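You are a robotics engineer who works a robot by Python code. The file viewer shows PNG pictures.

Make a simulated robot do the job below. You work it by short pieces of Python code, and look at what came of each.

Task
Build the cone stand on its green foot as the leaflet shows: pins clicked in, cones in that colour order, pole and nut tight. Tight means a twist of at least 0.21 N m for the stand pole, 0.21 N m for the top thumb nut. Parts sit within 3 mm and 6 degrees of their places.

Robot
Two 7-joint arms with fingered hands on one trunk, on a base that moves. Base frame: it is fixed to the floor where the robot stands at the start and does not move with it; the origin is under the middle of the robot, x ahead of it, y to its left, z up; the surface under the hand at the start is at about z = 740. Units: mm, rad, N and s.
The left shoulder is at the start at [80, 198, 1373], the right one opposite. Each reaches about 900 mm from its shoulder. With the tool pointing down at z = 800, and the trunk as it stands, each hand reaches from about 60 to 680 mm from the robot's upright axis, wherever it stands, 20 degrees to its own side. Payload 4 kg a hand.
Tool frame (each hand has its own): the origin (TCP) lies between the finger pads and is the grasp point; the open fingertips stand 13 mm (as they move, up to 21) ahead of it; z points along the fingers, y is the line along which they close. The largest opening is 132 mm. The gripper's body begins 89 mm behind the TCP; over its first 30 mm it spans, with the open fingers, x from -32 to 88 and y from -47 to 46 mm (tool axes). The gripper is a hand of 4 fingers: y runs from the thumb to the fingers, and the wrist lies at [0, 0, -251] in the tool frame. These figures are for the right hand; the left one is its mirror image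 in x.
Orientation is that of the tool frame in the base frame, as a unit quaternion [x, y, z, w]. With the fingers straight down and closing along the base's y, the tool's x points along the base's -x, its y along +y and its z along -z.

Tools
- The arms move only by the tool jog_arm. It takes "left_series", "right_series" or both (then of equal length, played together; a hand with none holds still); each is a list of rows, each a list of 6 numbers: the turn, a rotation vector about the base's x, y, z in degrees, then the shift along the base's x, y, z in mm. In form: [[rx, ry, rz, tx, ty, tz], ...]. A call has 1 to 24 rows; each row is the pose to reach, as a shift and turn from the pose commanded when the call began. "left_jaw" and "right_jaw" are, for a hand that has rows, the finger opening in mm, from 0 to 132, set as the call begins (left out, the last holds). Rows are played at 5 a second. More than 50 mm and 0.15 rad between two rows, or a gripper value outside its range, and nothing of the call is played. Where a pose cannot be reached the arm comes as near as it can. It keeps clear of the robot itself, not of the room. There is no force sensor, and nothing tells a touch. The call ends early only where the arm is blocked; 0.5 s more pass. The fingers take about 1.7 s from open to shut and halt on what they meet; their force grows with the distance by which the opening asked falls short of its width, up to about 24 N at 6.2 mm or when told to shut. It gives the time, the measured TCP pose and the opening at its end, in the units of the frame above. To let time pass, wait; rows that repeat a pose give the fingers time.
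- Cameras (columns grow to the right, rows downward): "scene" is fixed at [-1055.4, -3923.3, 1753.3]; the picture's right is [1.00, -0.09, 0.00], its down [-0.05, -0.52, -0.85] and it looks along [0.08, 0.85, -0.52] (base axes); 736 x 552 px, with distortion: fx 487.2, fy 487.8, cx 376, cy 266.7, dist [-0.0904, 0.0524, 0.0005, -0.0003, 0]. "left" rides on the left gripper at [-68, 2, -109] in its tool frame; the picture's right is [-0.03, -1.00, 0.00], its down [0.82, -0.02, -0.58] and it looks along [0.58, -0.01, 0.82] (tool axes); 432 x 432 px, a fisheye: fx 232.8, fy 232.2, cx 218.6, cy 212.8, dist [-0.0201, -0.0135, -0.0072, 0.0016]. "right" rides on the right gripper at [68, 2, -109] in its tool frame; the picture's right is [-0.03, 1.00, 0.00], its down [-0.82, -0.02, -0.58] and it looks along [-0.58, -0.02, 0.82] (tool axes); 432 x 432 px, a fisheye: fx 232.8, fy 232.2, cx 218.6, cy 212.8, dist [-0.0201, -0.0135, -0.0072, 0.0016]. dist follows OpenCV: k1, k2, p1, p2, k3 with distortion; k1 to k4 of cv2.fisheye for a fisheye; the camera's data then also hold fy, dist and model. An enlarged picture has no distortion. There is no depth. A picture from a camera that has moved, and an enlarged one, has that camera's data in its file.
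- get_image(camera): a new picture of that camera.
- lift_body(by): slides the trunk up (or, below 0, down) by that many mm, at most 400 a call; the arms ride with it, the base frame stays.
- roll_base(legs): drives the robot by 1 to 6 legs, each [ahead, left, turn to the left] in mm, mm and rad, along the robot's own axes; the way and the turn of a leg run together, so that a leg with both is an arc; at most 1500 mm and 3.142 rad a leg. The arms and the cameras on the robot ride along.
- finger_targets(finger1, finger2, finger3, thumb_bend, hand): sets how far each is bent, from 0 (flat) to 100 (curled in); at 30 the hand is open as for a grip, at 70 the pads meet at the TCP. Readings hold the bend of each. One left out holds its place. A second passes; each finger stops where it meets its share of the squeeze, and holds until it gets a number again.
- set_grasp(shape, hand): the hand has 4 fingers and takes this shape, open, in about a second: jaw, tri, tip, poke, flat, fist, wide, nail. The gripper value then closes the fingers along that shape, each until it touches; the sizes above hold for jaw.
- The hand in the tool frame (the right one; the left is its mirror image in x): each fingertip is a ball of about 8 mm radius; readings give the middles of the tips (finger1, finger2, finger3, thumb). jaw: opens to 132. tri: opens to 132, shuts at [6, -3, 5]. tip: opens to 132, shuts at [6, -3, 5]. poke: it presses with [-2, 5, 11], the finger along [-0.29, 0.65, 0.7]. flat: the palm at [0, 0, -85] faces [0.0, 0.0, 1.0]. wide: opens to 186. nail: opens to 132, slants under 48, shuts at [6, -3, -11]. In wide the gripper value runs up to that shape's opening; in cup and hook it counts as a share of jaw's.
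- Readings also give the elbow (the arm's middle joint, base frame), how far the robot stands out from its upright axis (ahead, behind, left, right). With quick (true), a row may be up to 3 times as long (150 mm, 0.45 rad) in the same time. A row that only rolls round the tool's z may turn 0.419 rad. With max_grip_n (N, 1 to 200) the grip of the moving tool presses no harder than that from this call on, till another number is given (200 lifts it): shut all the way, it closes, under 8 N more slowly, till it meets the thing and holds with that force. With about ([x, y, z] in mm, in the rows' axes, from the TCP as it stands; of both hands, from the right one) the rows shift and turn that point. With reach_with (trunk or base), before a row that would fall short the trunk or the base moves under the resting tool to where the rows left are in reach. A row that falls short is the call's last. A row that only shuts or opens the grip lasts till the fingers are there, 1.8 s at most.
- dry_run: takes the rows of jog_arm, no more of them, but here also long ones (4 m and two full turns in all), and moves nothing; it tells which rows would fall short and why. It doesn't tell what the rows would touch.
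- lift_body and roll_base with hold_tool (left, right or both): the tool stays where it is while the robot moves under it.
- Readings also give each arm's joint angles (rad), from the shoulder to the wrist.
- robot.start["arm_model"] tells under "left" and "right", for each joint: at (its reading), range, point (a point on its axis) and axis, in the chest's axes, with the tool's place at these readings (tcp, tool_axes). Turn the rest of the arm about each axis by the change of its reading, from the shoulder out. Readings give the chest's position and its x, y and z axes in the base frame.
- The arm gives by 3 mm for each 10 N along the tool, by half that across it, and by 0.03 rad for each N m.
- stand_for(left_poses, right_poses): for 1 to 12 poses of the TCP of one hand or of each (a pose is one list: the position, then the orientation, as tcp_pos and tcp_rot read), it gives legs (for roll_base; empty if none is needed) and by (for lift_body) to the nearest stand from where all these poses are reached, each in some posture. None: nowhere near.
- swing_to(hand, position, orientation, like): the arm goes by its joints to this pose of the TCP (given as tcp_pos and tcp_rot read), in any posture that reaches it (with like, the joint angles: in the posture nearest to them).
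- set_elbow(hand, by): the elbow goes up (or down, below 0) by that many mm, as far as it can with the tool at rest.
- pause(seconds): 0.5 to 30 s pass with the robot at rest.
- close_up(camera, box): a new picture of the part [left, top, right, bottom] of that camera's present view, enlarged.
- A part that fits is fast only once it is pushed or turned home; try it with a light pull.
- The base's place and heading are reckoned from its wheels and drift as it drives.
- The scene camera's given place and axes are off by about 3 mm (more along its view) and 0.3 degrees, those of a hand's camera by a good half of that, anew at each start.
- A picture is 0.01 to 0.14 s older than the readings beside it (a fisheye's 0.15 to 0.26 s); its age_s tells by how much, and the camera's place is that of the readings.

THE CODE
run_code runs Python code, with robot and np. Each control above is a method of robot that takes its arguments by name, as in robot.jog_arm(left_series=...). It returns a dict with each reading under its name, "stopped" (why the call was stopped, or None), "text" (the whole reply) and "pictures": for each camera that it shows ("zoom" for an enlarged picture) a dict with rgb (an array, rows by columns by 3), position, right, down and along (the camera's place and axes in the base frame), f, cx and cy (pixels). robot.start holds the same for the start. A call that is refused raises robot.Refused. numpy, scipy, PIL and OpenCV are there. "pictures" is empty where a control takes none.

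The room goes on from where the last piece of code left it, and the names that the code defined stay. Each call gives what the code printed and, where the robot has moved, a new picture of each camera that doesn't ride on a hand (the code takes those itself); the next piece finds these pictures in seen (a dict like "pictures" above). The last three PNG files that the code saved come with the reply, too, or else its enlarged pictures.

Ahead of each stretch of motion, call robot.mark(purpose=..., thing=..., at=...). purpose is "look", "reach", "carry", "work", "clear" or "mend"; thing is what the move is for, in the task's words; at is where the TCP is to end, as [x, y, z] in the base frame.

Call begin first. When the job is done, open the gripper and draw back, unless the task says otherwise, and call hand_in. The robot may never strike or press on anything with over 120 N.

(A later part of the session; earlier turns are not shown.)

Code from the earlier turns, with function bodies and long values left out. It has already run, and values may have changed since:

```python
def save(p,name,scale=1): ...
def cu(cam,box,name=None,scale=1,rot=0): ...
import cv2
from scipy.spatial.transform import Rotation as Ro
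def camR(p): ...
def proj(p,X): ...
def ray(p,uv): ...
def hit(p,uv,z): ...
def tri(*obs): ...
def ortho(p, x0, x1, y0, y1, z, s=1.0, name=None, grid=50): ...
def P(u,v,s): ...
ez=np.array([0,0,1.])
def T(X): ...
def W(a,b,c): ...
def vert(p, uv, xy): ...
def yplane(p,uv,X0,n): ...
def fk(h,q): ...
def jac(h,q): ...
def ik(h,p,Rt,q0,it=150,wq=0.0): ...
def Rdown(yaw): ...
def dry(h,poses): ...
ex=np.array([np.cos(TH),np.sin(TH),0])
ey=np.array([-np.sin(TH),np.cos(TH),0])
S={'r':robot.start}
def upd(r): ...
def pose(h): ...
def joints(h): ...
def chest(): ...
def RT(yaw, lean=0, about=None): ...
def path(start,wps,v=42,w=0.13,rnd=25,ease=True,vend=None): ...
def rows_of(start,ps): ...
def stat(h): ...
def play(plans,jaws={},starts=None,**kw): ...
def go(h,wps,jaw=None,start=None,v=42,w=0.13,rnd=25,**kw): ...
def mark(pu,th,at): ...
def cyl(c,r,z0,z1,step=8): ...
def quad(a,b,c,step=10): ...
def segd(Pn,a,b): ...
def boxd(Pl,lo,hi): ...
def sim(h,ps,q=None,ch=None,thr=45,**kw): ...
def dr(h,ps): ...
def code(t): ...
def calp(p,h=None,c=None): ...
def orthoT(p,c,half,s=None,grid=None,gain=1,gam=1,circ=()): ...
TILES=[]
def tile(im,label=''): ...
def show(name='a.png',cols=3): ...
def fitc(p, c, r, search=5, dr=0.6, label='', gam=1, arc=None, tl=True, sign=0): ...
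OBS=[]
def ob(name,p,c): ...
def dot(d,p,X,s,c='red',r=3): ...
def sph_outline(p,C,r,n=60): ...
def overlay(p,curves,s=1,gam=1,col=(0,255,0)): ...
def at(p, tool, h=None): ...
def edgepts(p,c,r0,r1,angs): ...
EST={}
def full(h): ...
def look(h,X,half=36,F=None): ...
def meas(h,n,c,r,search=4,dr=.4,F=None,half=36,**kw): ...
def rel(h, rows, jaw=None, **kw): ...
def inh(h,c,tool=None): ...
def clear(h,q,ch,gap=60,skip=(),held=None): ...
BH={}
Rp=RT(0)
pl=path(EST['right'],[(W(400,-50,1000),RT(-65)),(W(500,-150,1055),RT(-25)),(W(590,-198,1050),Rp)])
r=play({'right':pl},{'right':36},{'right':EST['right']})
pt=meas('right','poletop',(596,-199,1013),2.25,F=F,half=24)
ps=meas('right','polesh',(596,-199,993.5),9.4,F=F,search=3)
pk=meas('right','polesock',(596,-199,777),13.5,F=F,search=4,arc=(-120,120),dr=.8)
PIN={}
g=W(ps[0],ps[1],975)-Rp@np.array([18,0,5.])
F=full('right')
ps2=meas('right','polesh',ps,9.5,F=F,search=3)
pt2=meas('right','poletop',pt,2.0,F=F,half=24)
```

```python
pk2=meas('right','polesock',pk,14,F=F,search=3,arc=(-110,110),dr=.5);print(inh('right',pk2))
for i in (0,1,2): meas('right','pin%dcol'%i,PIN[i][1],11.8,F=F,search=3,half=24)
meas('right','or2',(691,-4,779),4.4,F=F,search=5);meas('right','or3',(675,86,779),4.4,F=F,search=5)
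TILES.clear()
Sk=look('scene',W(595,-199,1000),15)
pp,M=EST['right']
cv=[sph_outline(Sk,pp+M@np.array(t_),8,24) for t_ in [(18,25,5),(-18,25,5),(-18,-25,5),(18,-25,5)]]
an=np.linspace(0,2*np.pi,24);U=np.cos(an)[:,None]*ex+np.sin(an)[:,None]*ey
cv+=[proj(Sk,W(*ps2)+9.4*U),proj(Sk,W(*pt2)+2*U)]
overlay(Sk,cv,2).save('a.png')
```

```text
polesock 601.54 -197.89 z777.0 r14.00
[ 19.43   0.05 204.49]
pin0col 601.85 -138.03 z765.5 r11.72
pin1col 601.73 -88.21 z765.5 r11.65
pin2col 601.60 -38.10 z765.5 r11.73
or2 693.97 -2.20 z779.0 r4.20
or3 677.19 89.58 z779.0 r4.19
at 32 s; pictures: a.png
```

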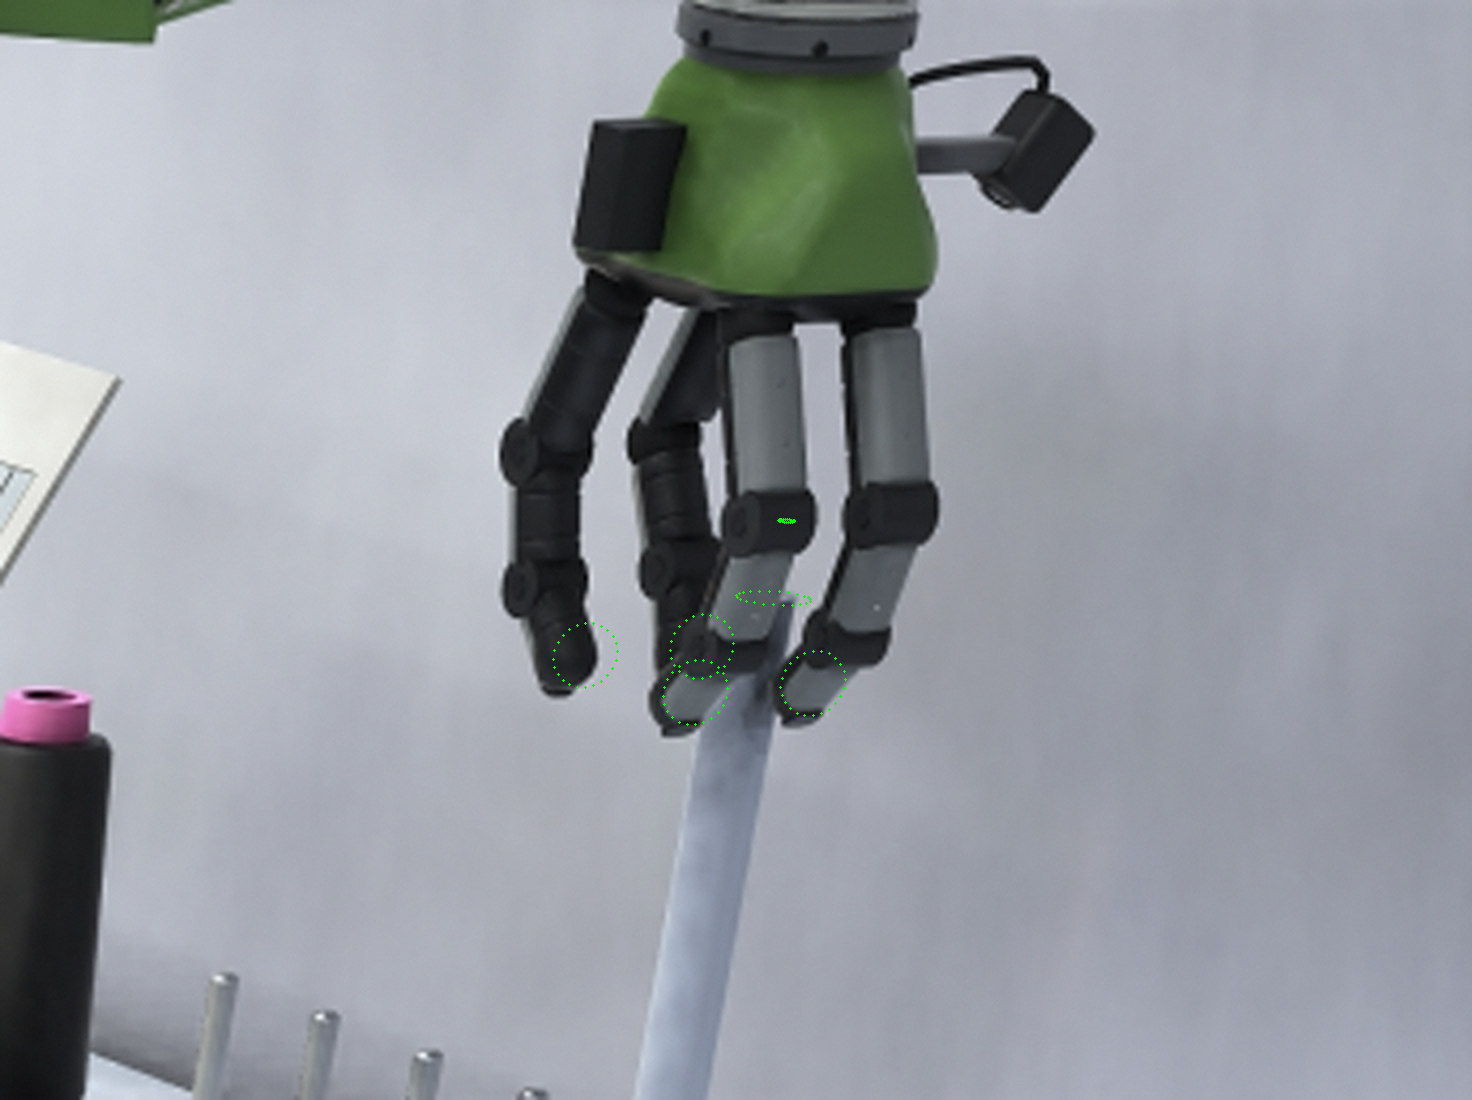

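```python
r=rel('right',[[0,-0.7,0]],jaw=0)
r=upd(robot.pause(seconds=0.6))
print(r['right_fingertips'],r['right_bend'],r['right_finger_gap'])
F=full('right');print(T(EST['right'][0]))
ps2=meas('right','polesh',ps-[0,0,2.4],9.5,F=F,search=4);pk2=meas('right','polesock',pk-[0,0,2.4],14,F=F,search=4,arc=(-110,110),dr=.5)
print(inh('right',ps2),inh('right',pk2))
show();save(look('right',W(*ps2),70,F=F),'b.png',2)
```

```text
right T [ 581.11 -197.59  981.1 ] yaw -0.22 z [  0.25   0.2  -57.3 ] gap 12.2 q [ 0.12 -0.5   1.29  1.05  2.29  2.32 -2.54] chest [ 137.11   42.16 1424.9 ] t 33.9 None
[[17.8, 17.1, 3.6], [-18.3, 5.2, 5.3], [-17.6, -5.7, 5.0], [18.2, -12.8, 4.0]] [65.0, 71.0, 71.0, 66.0] 9.4
[ 580.86 -198.23  980.11]
polesh 596.45 -200.63 z991.1 r9.74
polesock 597.34 -197.94 z774.6 r14.22
[ 15.62   2.31 -10.96] [ 15.93   0.29 205.55]
at 34 s; pictures: scene, a.png, b.png
```

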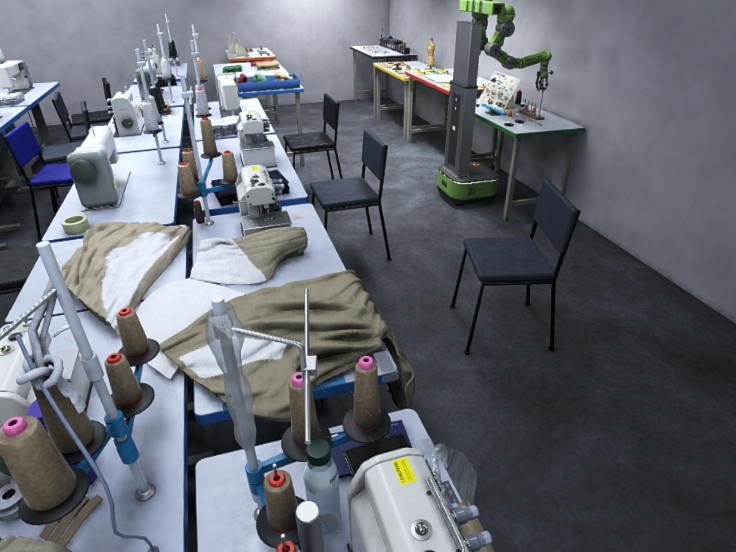

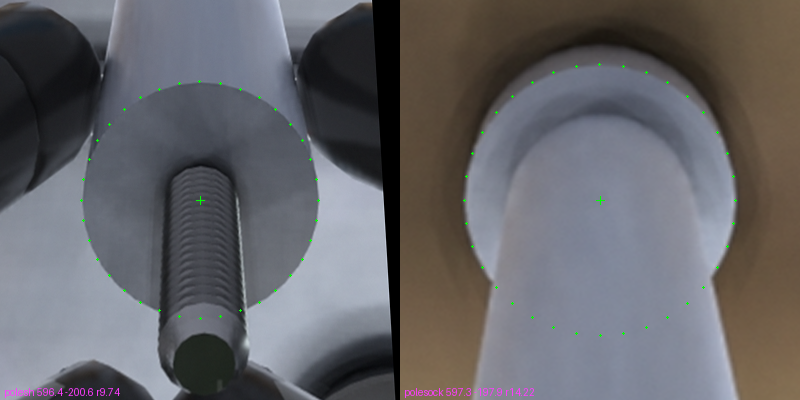

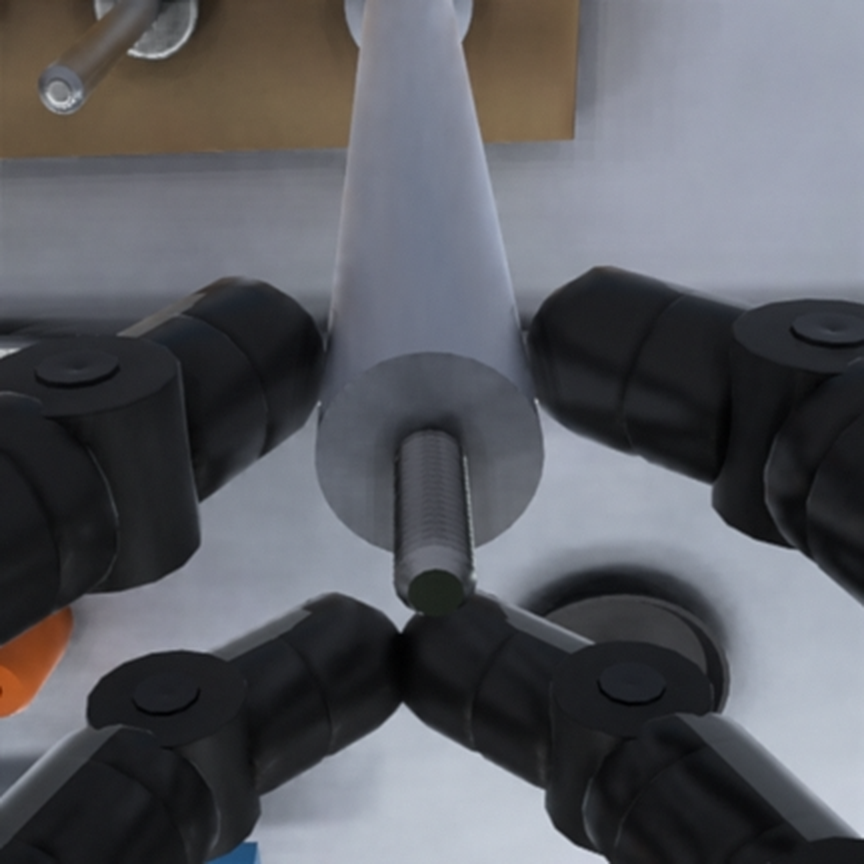

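```python
mark('carry','stand pole',W(318,41,1010))
rel('right',[[0,0,5],[0,0,16],[0,0,32],[0,0,45]])
F=full('right');print(T(EST['right'][0]))
def circ3(h,p,c,r,search=4,label='',dr=.6,**kw):
    # a level circle of known radius: depth from its apparent size
    a=(OBS,len(OBS));q=fitc(p,c,r,search,dr,label,**kw);rr=LASTR[0]
    o=T(p['position']);return o+(q-o)*r/rr
_fitc=fitc;LASTR=[0]
import io,contextlib
def fitc(p,c,r,search=5,dr=0.6,label='',**kw):
    b=io.StringIO()
    with contextlib.redirect_stdout(b): q=_fitc(p,c,r,search,dr,label,**kw)
    s=b.getvalue();print(s,end='');LASTR[0]=float(s.strip().split(' r')[-1]);return q
def tp(h,v): return T(EST[h][0]+EST[h][1]@np.array(v,float))
def polepose(F):
    c=tp('right',PH[0]);a=circ3('right',look('right',W(*c),36,F=F),c,9.5,3,'sh')
    c=tp('right',PH[1]);ang=np.degrees(np.arctan2(T(EST['right'][1][:,0])[1],T(EST['right'][1][:,0])[0]))
    c[2]=a[2]-215
    b=fitc(look('right',W(*c),24,F=F),c,14,8,.3,'sock',arc=(ang-110,ang+110))
    return a,b
PH=[np.array([16.9,2.3,-13.4]),np.array([16.7,1,201.5])]
a,b=polepose(F);PH=[inh('right',a),inh('right',b)];print(PH)
show();save(look('scene',W(595,-199,800),15),'c.png',1.5)
Rs=RT(62)
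tg=W(318.3,41,794+232+25)-Rs@PH[0]
pl=path(EST['right'],[(W(480,-150,1042),RT(15)),(W(380,-40,1042),RT(45)),(tg,Rs)],v=30)
q=sim('right',pl,gap=20,thr=80,skip=('pole',),held=((3,-14,0),(31,14,222)));t=dr('right',pl)
```

```text
right T [ 579.93 -197.83 1025.3 ] yaw -0.22 z [  0.14   0.21 -57.3 ] gap 8.8 q [ 0.12 -0.55  1.45  1.01  2.19  2.47 -2.65] chest [ 137.09   42.07 1424.8 ] t 35.7 None
[ 580.39 -198.05 1024.84]
sh 596.55 -200.74 z1038.3 r9.54
sock 600.34 -197.65 z823.7 r13.70
[array([ 16.41,   2.61, -13.8 ]), array([ 19.33,   0.02, 201.21])]
right 14 rows; ik err 0.2 q [-1.1  -1.09  1.26  1.85  1.97  2.73 -2.72] {'pin1': (30, 'held', 1), 'pin2': (74, 'held', 1)}
every row is in reach
at 36 s; pictures: scene, a.png, c.png
```

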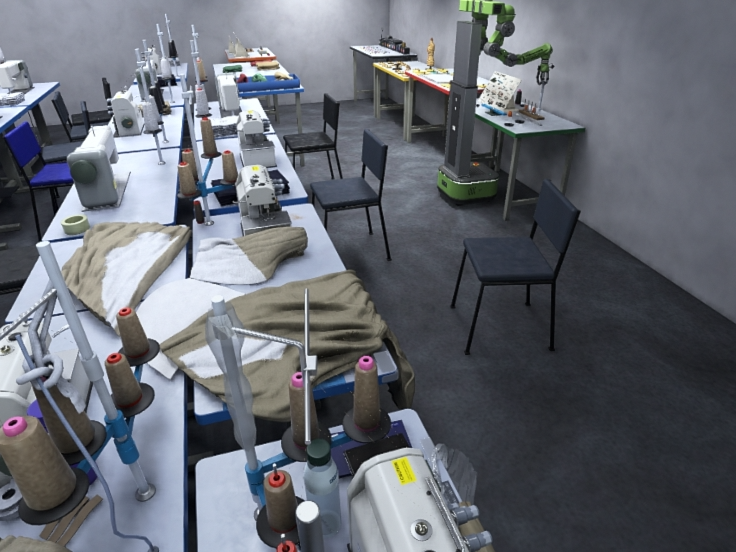

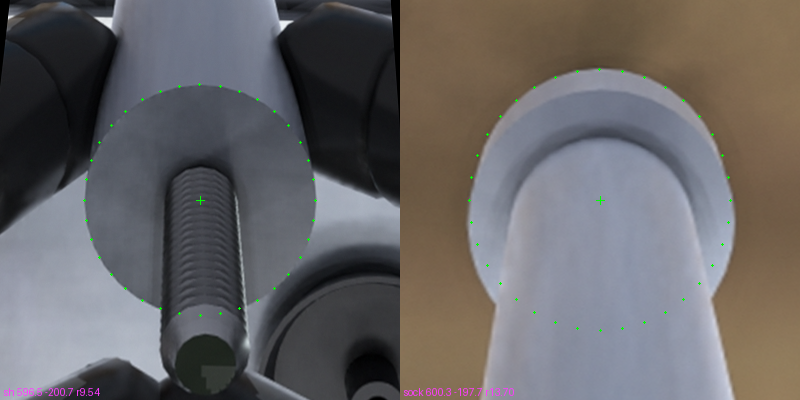

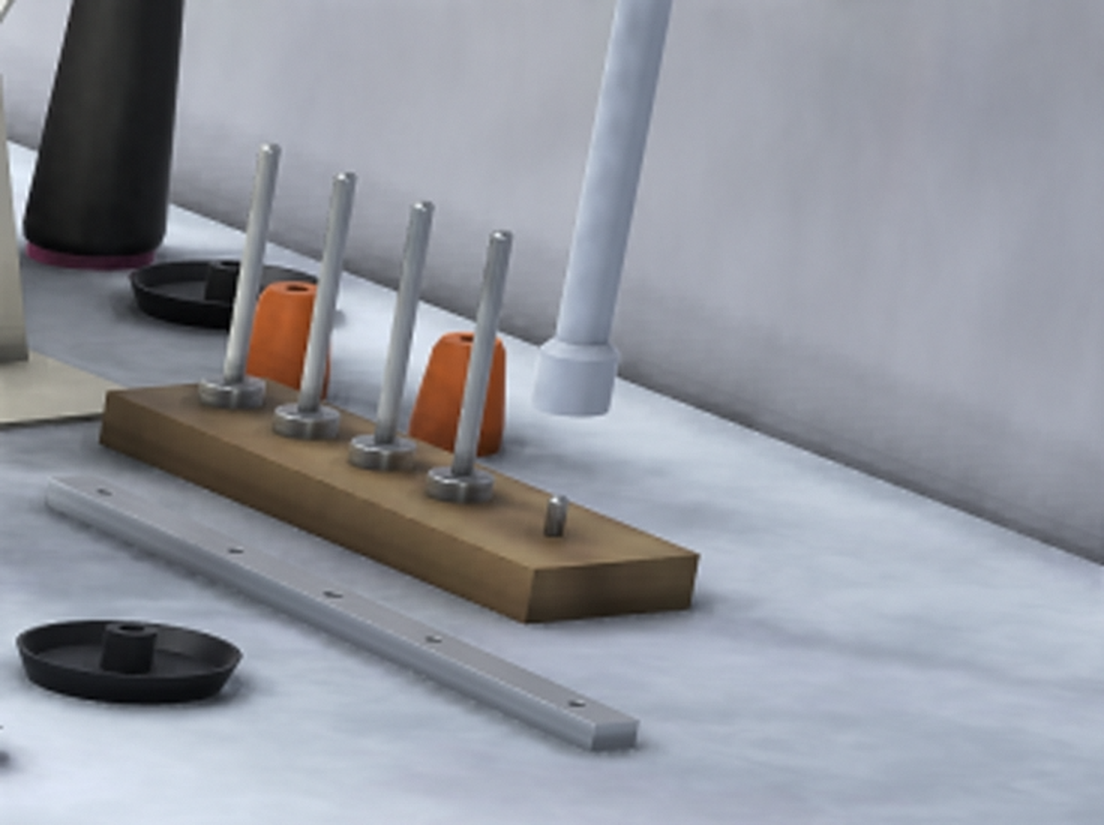

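```python
def polepose(F):
    c=tp('right',PH[0]);a=circ3('right',look('right',W(*c),36,F=F),c,9.5,3,'sh')
    c=tp('right',PH[1]);x=T(EST['right'][1][:,0]);ang=np.degrees(np.arctan2(x[1],x[0]))
    c[2]=a[2]-233
    b=fitc(look('right',W(*c),24,F=F),c,14,8,.0,'sockbottom',arc=(ang-75,ang+75))
    return a,b
PH[1]=np.array([17,0,219.])
a,b=polepose(F);PH=[inh('right',a),inh('right',b)];print(PH);TILES.clear()
ax=(PH[1]-PH[0])/np.linalg.norm(PH[1]-PH[0])
def upright(M,ax):
    v=M@ax;rv=np.cross(v,-ez);return Ro.from_rotvec(rv).as_matrix()@M
Rs=upright(RT(62),ax)
tg=W(318.3,40.6,804)-Rs@PH[1];print(T(tg))
pl=path(EST['right'],[(W(480,-150,1042),RT(15)),(W(380,-40,1042),RT(45)),(tg+[0,0,8],Rs),(tg,Rs)],v=28,rnd=12)
play({'right':pl},{},{'right':EST['right']})
F=full('right');print(T(EST['right'][0]));save(F,'b.png',2)
a,b=polepose(F);print(inh('right',a),inh('right',b))
H={n:meas('right',n,BH[n],4.45,F=F) for n in ('h1','h2','h4')}
show(cols=3);save(look('scene',W(318,41,800),15),'c.png',1.5)
```

```text
sh 596.74 -200.75 z1038.7 r9.51
sockbottom 598.29 -197.47 z805.8 r14.00
[array([ 16.45,   2.62, -13.9 ]), array([ 17.23,  -0.12, 219.11])]
[ 308.39   27.19 1023.15]
right T [ 308.51   27.37 1023.4 ] yaw 62.03 z [  0.69  -0.69 -57.29] gap 8.9 q [-1.12 -1.08  1.24  1.84  2.    2.67 -2.67] chest [ 134.66   42.21 1420.6 ] t 39.1 None
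[ 309.1    27.92 1023.7 ]
sh 318.82 41.15 z1037.6 r9.51
sockbottom 318.58 39.25 z804.7 r14.00
[ 16.22   2.66 -14.  ] [ 15.66  -0.76 218.98]
h1 316.99 -110.46 z782.5 r4.28
h2 320.28 -23.36 z782.5 r4.46
h4 316.91 106.11 z782.5 r4.52
at 39 s; pictures: scene, b.png, a.png, c.png
```

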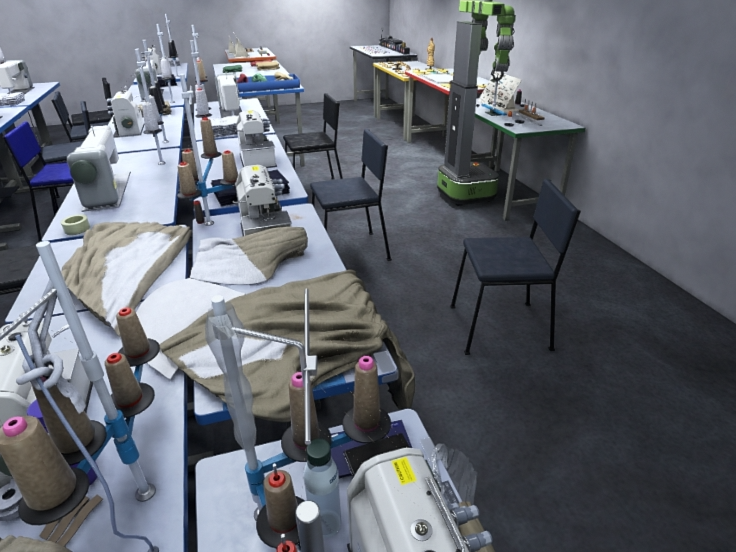

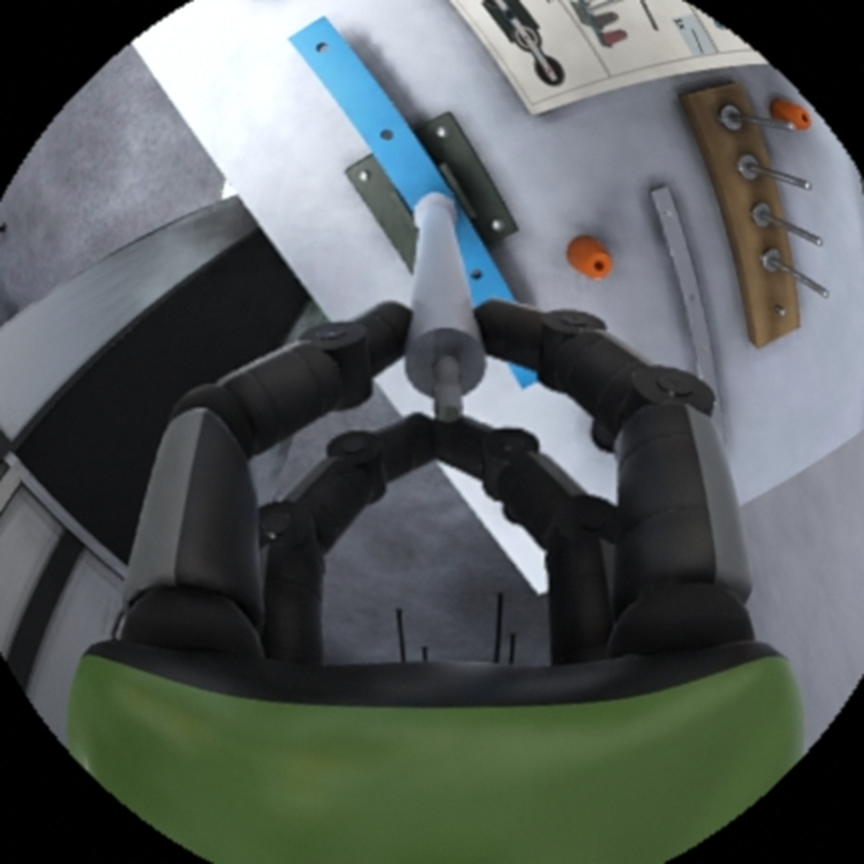

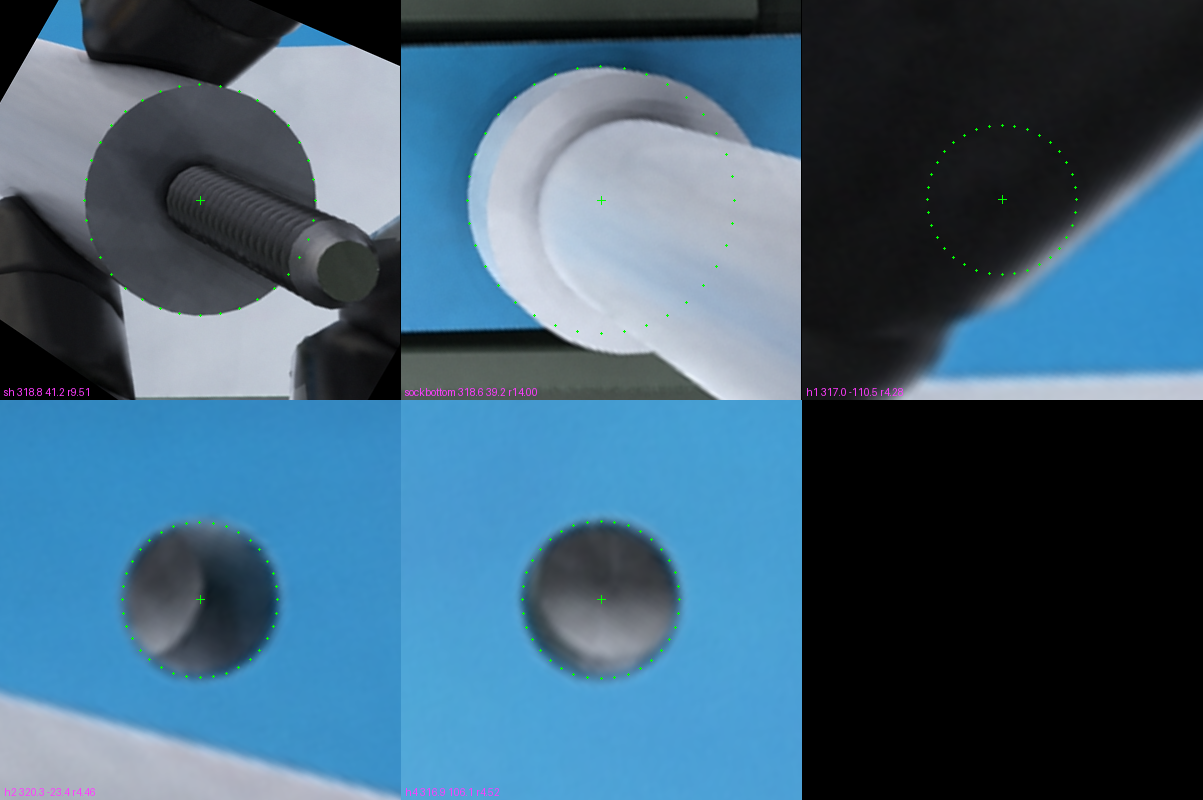

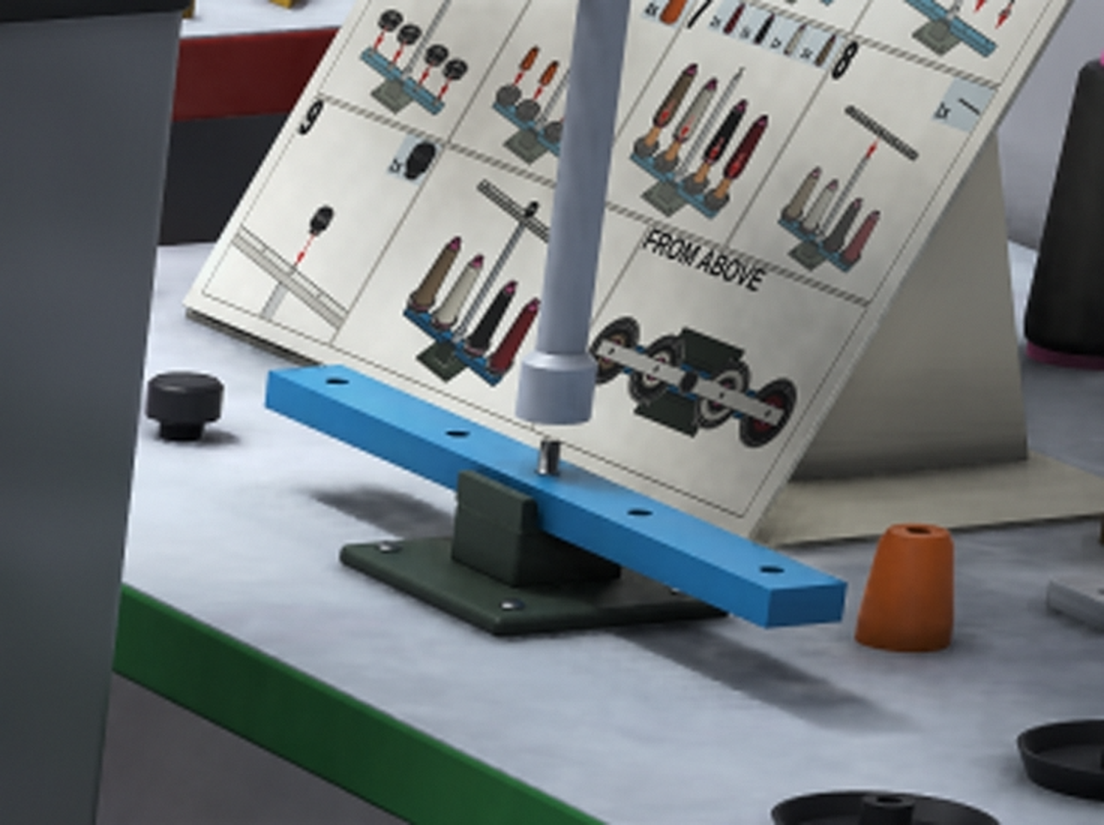

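```python
PH=[inh('right',a),inh('right',b)]
p0,M0=EST['right']
Rs=upright(M0,(PH[1]-PH[0])/np.linalg.norm(PH[1]-PH[0]))
def tgt(z): return (W(318.6,41.7,z)-Rs@PH[1],Rs)
play({'right':[tgt(802),tgt(798),tgt(796.5)]},{},{'right':EST['right']})
F=full('right');print(T(EST['right'][0]))
a,b=polepose(F);print(inh('right',a),inh('right',b))
H={n:meas('right',n,BH[n],4.45,F=F) for n in ('h2','h4')};print('mid',(H['h2']+H['h4'])/2)
show(cols=4);save(look('scene',W(318,41,800),15),'c.png',1.5)
```

```text
right T [ 308.5   28.2 1013.7] yaw 62.04 z [  0.76  -0.28 -57.29] gap 8.9 q [-1.11 -1.04  1.17  1.86  2.03  2.64 -2.64] chest [ 134.64   42.11 1420.6 ] t 39.9 None
[ 308.67   28.7  1014.45]
sh 318.43 41.97 z1028.5 r9.49
sockbottom 318.39 40.39 z795.4 r14.00
[ 16.26   2.64 -13.9 ] [ 14.53  -0.26 219.08]
h2 319.54 -24.26 z782.5 r4.46
h4 317.25 104.83 z782.5 r4.51
mid [318.4   40.28 782.5 ]
at 40 s; pictures: scene, a.png, c.png
```

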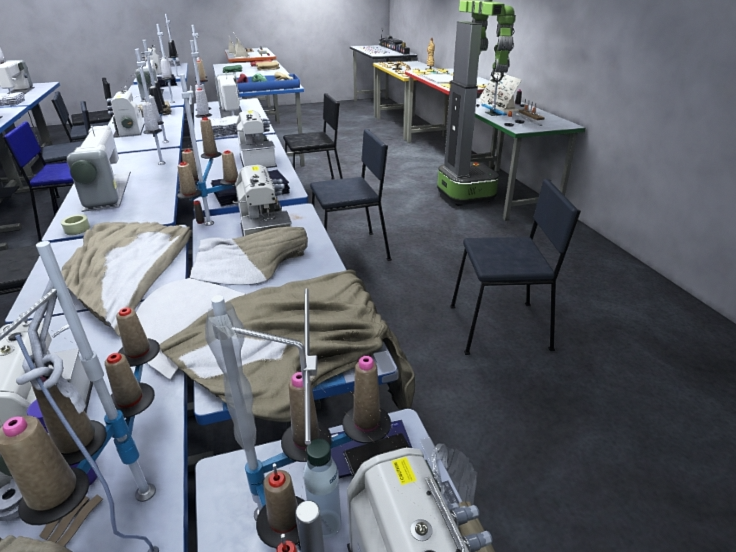

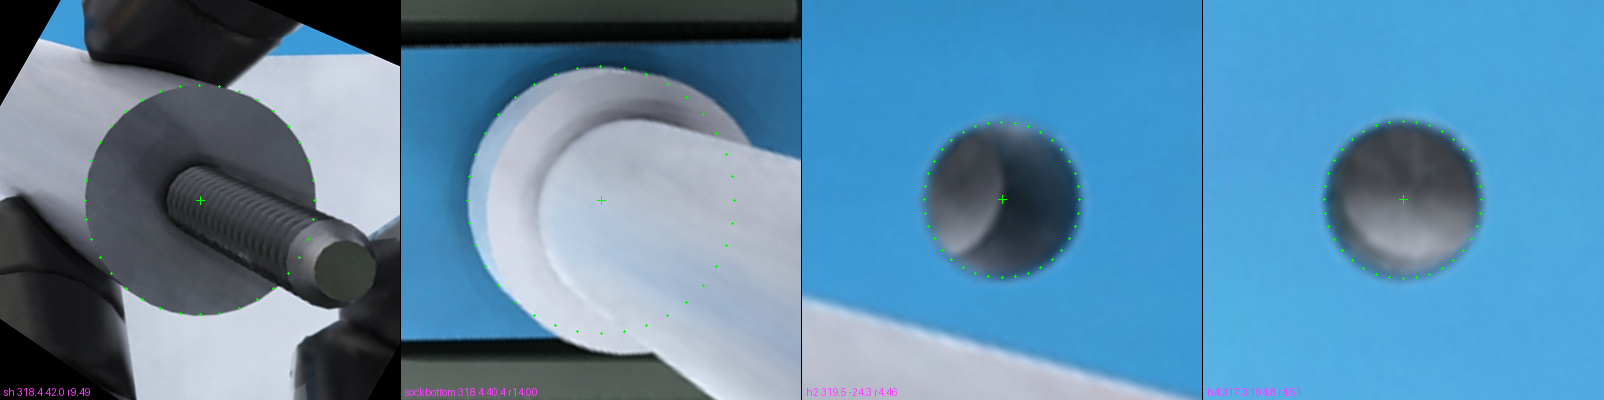

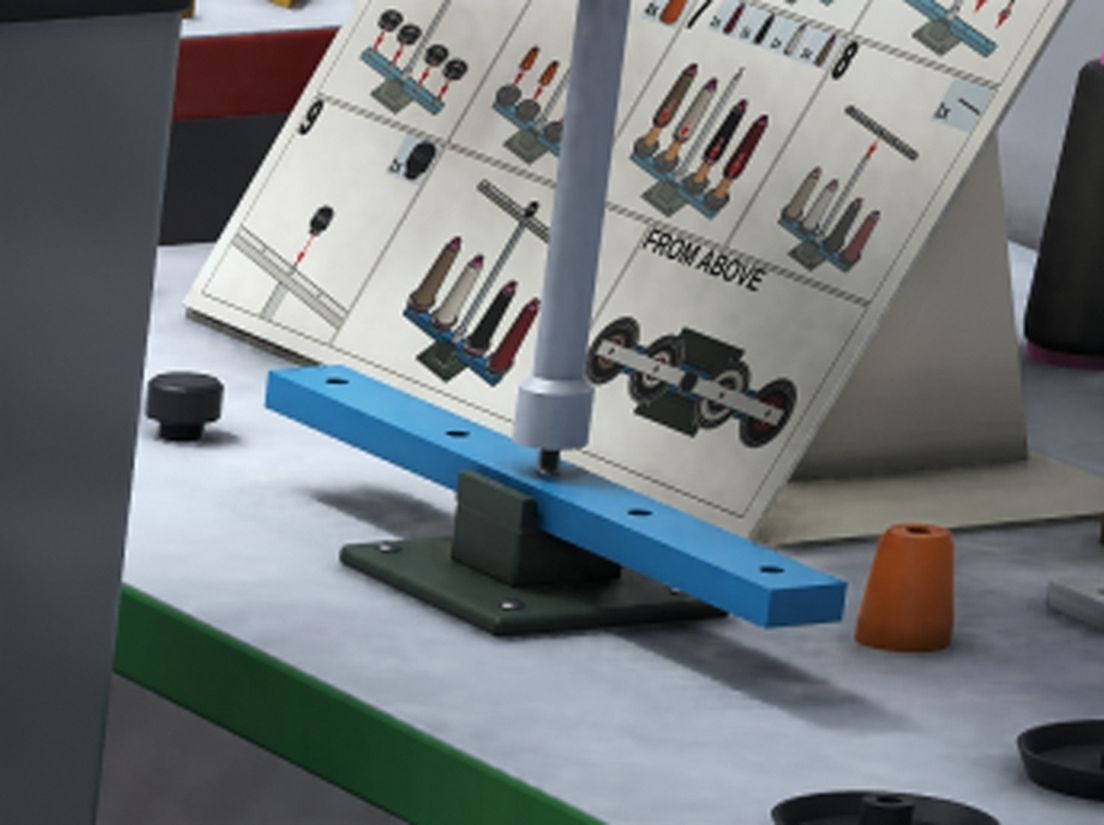

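```python
def gray(p): return cv2.cvtColor(p['rgb'],cv2.COLOR_RGB2GRAY).astype(np.float32)
def track(ref,box,p,rng=60):
    u0,v0,u1,v1=box;t=gray(ref)[v0:v1,u0:u1];a0,b0=max(0,u0-rng),max(0,v0-rng)
    m=cv2.matchTemplate(gray(p)[b0:v1+rng,a0:u1+rng],t,cv2.TM_CCOEFF_NORMED);j,i=np.unravel_index(np.argmax(m),m.shape)
    def sub(a,b,c): return 0.5*(a-c)/(a-2*b+c)
    try: di=sub(*m[j,i-1:i+2]);dj=sub(*m[j-1:j+2,i])
    except Exception: di=dj=0
    return np.array([a0+i+di-u0,b0+j+dj-v0]),m[j,i]
Sref=look('scene',W(318,41,800),15)
pxz=(proj(Sref,W(318,41,790))-proj(Sref,W(318,41,800)))[1]/10;print(pxz)
def polez(p=None):
    p=p or look('scene',W(318,41,800),15);d,c=track(Sref,(348,245,390,272),p,40);print('socket bottom z %.2f'%(795.4-d[1]/pxz),d,'%.2f'%c);return p
rel('right',[[0,0,-2],[0,0,-4.5],[0,0,-7]])
F=full('right');print(T(EST['right'][0]))
a,b=polepose(F);print(inh('right',a),inh('right',b))
H={n:meas('right',n,BH[n],4.45,F=F) for n in ('h2','h4')};print('mid',(H['h2']+H['h4'])/2)
TILES.clear();save(polez(),'c.png',1.5)
```

```text
1.8295833035705527
right T [ 308.96   27.99 1008.3 ] yaw 62.04 z [  0.71  -0.18 -57.3 ] gap 8.8 q [-1.12 -1.02  1.14  1.87  2.05  2.62 -2.62] chest [ 133.66   41.41 1421.1 ] t 41.0 None
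[ 309.36   28.49 1007.81]
sh 319.12 40.56 z1021.9 r9.47
sockbottom 319.00 41.31 z788.6 r14.00
[ 15.11   3.16 -13.7 ] [ 15.23  -0.51 219.28]
h2 319.96 -23.65 z782.5 r4.45
h4 317.66 105.93 z782.5 r4.52
mid [318.81  41.14 782.5 ]
socket bottom z 788.95 [-0.91 11.8 ] 0.99
at 41 s; pictures: scene, c.png
```

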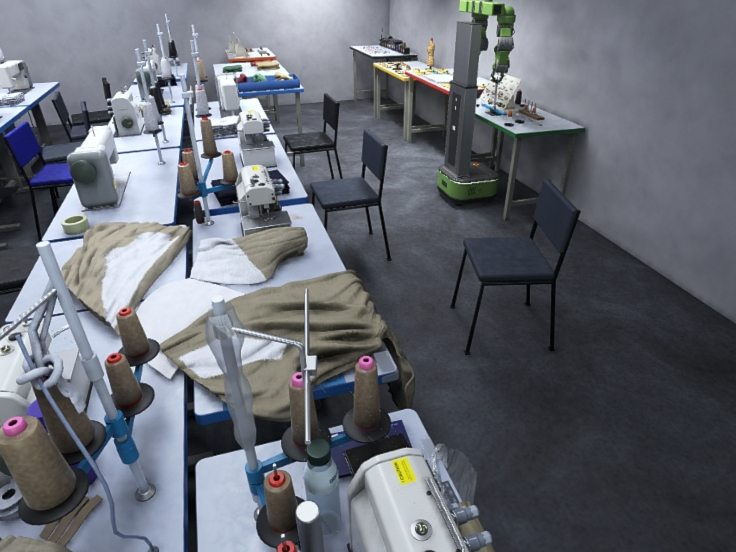

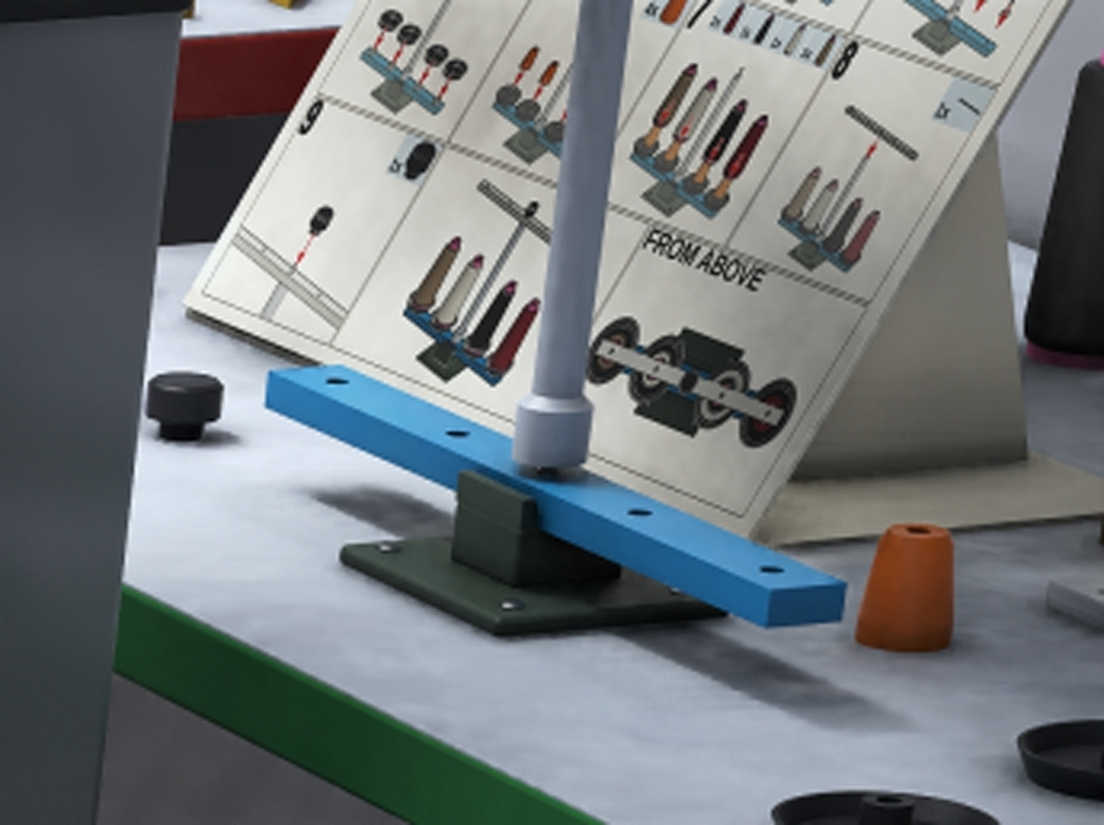

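```python
mark('work','stand pole',EST['right'][0]-[0,0,5])
rel('right',[[0,0,-2],[0,0,-4]])
F=full('right');print(T(EST['right'][0]),S['r']['right_fingertips'])
a,b=polepose(F);print(inh('right',a),inh('right',b))
H={n:meas('right',n,BH[n],4.45,F=F) for n in ('h2','h4')};print('mid',(H['h2']+H['h4'])/2)
TILES.clear();save(polez(),'c.png',1.5)
```

```text
right T [ 307.26   27.25 1006.7 ] yaw 62.04 z [  1.08   0.12 -57.29] gap 8.9 q [-1.11 -1.02  1.12  1.88  2.06  2.6  -2.61] chest [ 133.53   41.75 1420.3 ] t 41.7 None
[ 308.79   27.58 1007.44] [[17.8, 17.1, 3.6], [-17.9, 4.4, 5.1], [-17.8, -5.1, 4.5], [17.3, -11.1, 3.1]]
sh 318.38 39.19 z1021.6 r9.52
sockbottom 318.90 40.21 z788.8 r14.00
[ 14.99   3.28 -14.2 ] [ 13.81  -0.53 218.77]
h2 319.99 -24.77 z782.5 r4.47
h4 317.44 104.85 z782.5 r4.52
mid [318.72  40.04 782.5 ]
socket bottom z 788.94 [-0.86 11.83] 0.99
at 42 s; pictures: scene, c.png
```

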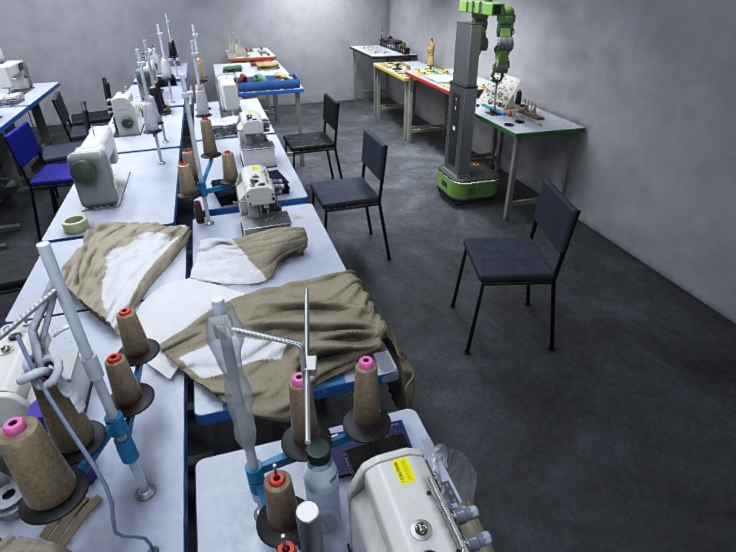

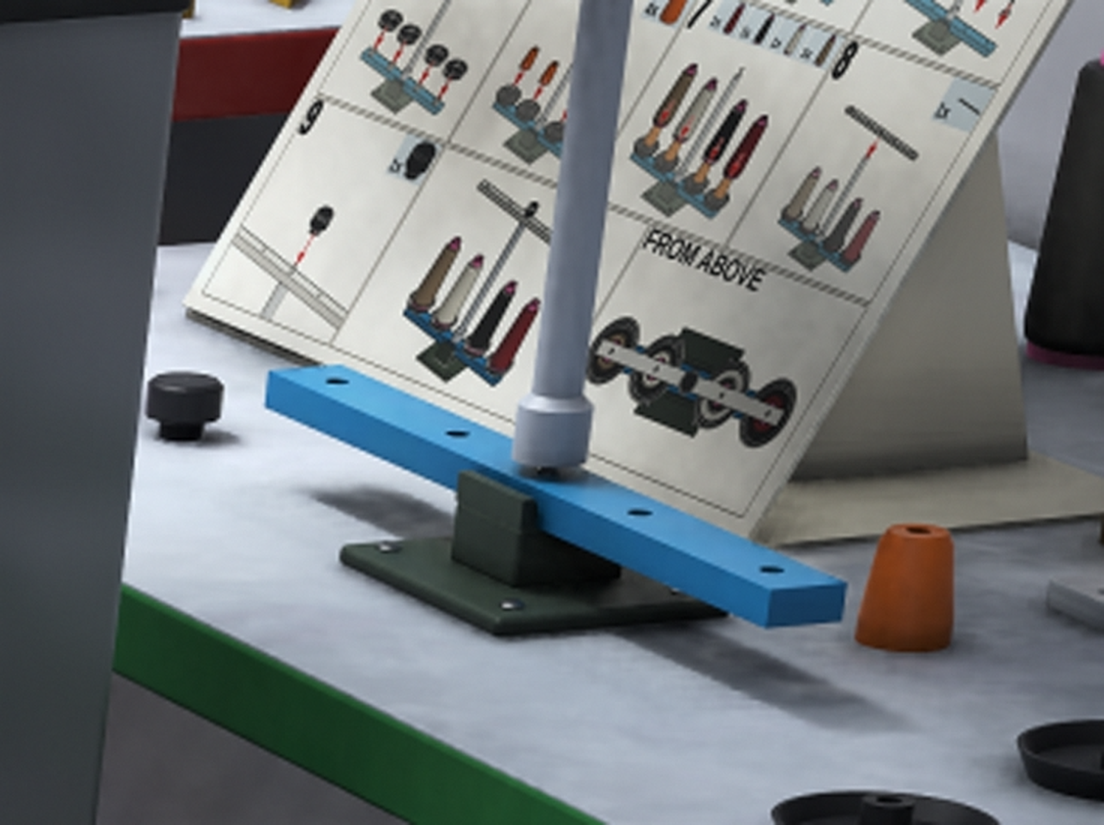

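```python
def turn(h,axis_pt,deg,dz=0,step=8.4,shift=(0,0,0),jaw=None,**kw):
    # turn about the vertical through axis_pt (base frame), sinking by dz on the way
    p0,M0=EST[h];n=int(np.ceil(abs(deg)/step));ps=[]
    for k in range(1,n+1):
        Rz=Ro.from_euler('z',np.radians(deg*k/n)).as_matrix()
        c=np.array([axis_pt[0],axis_pt[1],p0[2]])
        ps.append((c+Rz@(p0-c)+W(*shift)*min(1,k/2)+ez*dz*k/n,Rz@M0))
    return play({h:ps},{h:jaw},{h:EST[h]},**kw)
def polecheck(show_=True):
    global a,b,F,mid
    F=full('right');print('tcp',T(EST['right'][0]),S['r']['right_fingertips'])
    c=tp('right',PH[0]);a=circ3('right',look('right',W(*c),36,F=F),c,9.5,4,'sh');print('in hand',inh('right',a))
    H={}
    for n in ('h1','h2','h4','h5'):
        uv=proj(F,W(*BH[n]))
        if uv[1]<150 and np.hypot(*(uv-[218,213]))<215: H[n]=meas('right',n,BH[n],4.45,F=F)
    TILES.clear();p=polez()
    if show_: save(p,'c.png',1.5);save(F,'b.png',2)
PH=[inh('right',a),inh('right',b)]
turn('right',W(*a),-165,dz=-0.6,shift=(0.4,0.9,1.8))
polecheck()
```

```text
right T [ 325.06   56.73 1008.3 ] yaw -103.01 z [ -0.42  -0.4  -57.3 ] gap 9.0 q [-1.09 -0.77  0.98  1.85  1.83  2.88  0.  ] chest [ 134.43   43.9  1424.6 ] t 46.0 None
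tcp [ 324.04   56.45 1007.59] [[17.5, 15.8, 4.0], [-17.9, 4.4, 5.1], [-17.8, -5.1, 4.5], [20.0, -10.8, 4.5]]
sh 318.43 42.66 z1021.9 r9.51
in hand [ 14.89   2.43 -14.31]
h1 324.64 -110.17 z782.5 r4.16
h2 316.11 -23.51 z782.5 r4.45
h4 314.25 103.98 z782.5 r4.05
socket bottom z 788.40 [-1.05 12.81] 0.99
at 46 s; pictures: scene, c.png, b.png
```

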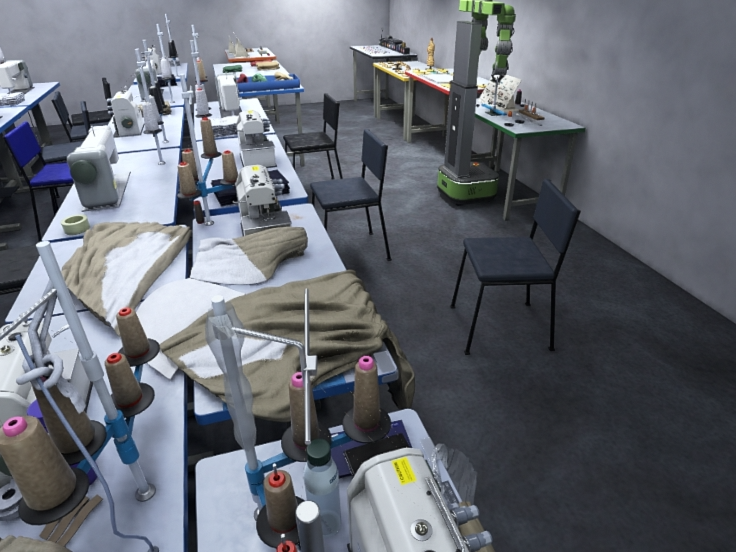

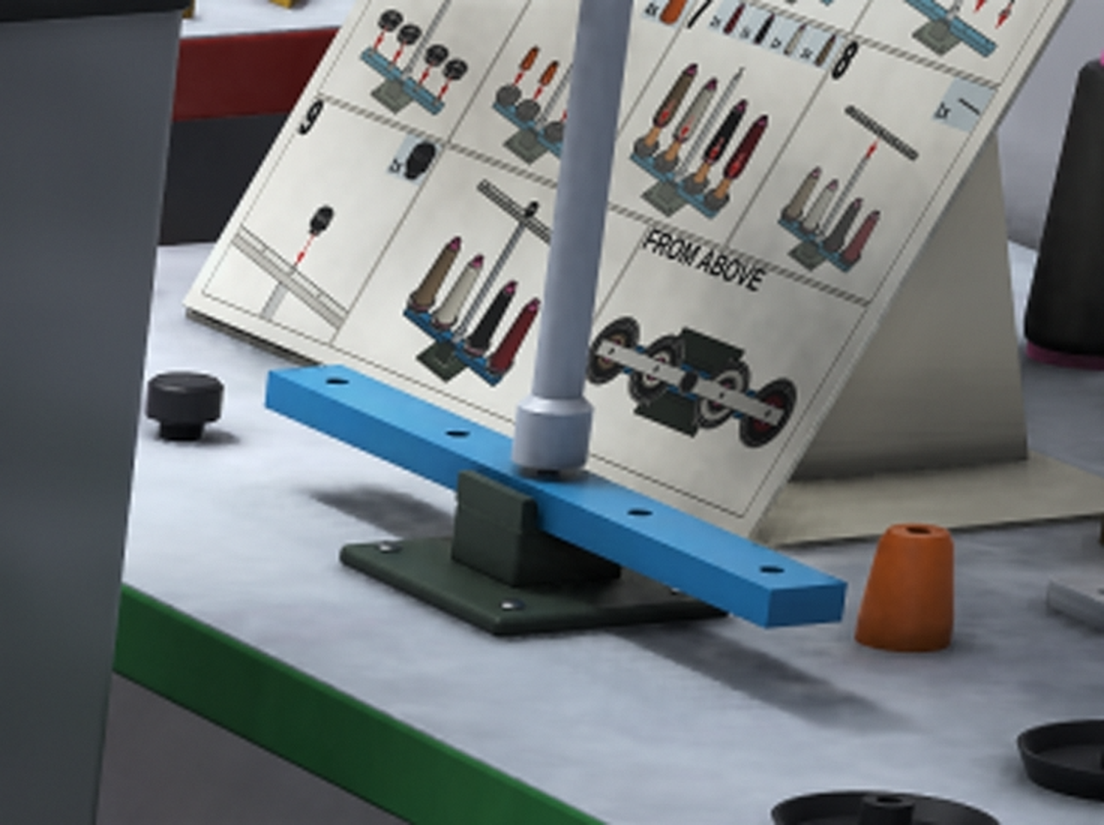

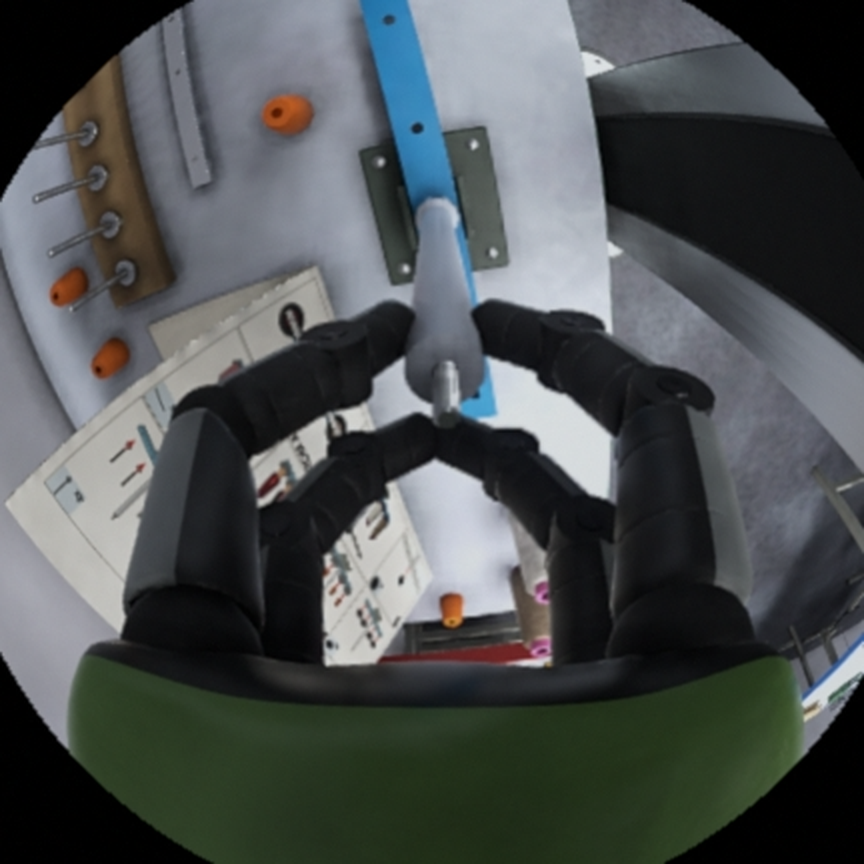

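```python
AX=W(318.6,41.2,0)
print(T(AX),a)
turn('right',W(*a),-155,dz=-0.55,step=13,quick=True)
polecheck()
```

```text
[318.6  41.2   0. ] [ 318.42   42.6  1022.04]
right T [ 320.83   25.59 1006.7 ] yaw 101.81 z [  0.81   0.48 -57.29] gap 9.0 q [-1.05 -0.77  0.79  2.07  1.82  2.88  2.67] chest [ 135.16   42.61 1428.8 ] t 48.9 None
tcp [ 320.58   25.44 1006.85] [[17.5, 15.8, 4.0], [-17.9, 4.4, 5.1], [-17.8, -5.1, 4.5], [20.0, -10.8, 4.5]]
sh 319.94 40.01 z1021.2 r9.52
in hand [ 14.58   2.58 -14.41]
h2 317.88 -24.32 z782.5 r4.16
h4 318.52 105.50 z782.5 r4.44
h5 317.39 195.76 z782.5 r4.53
socket bottom z 787.86 [-1.11 13.79] 0.98
at 49 s; pictures: scene, c.png, b.png
```

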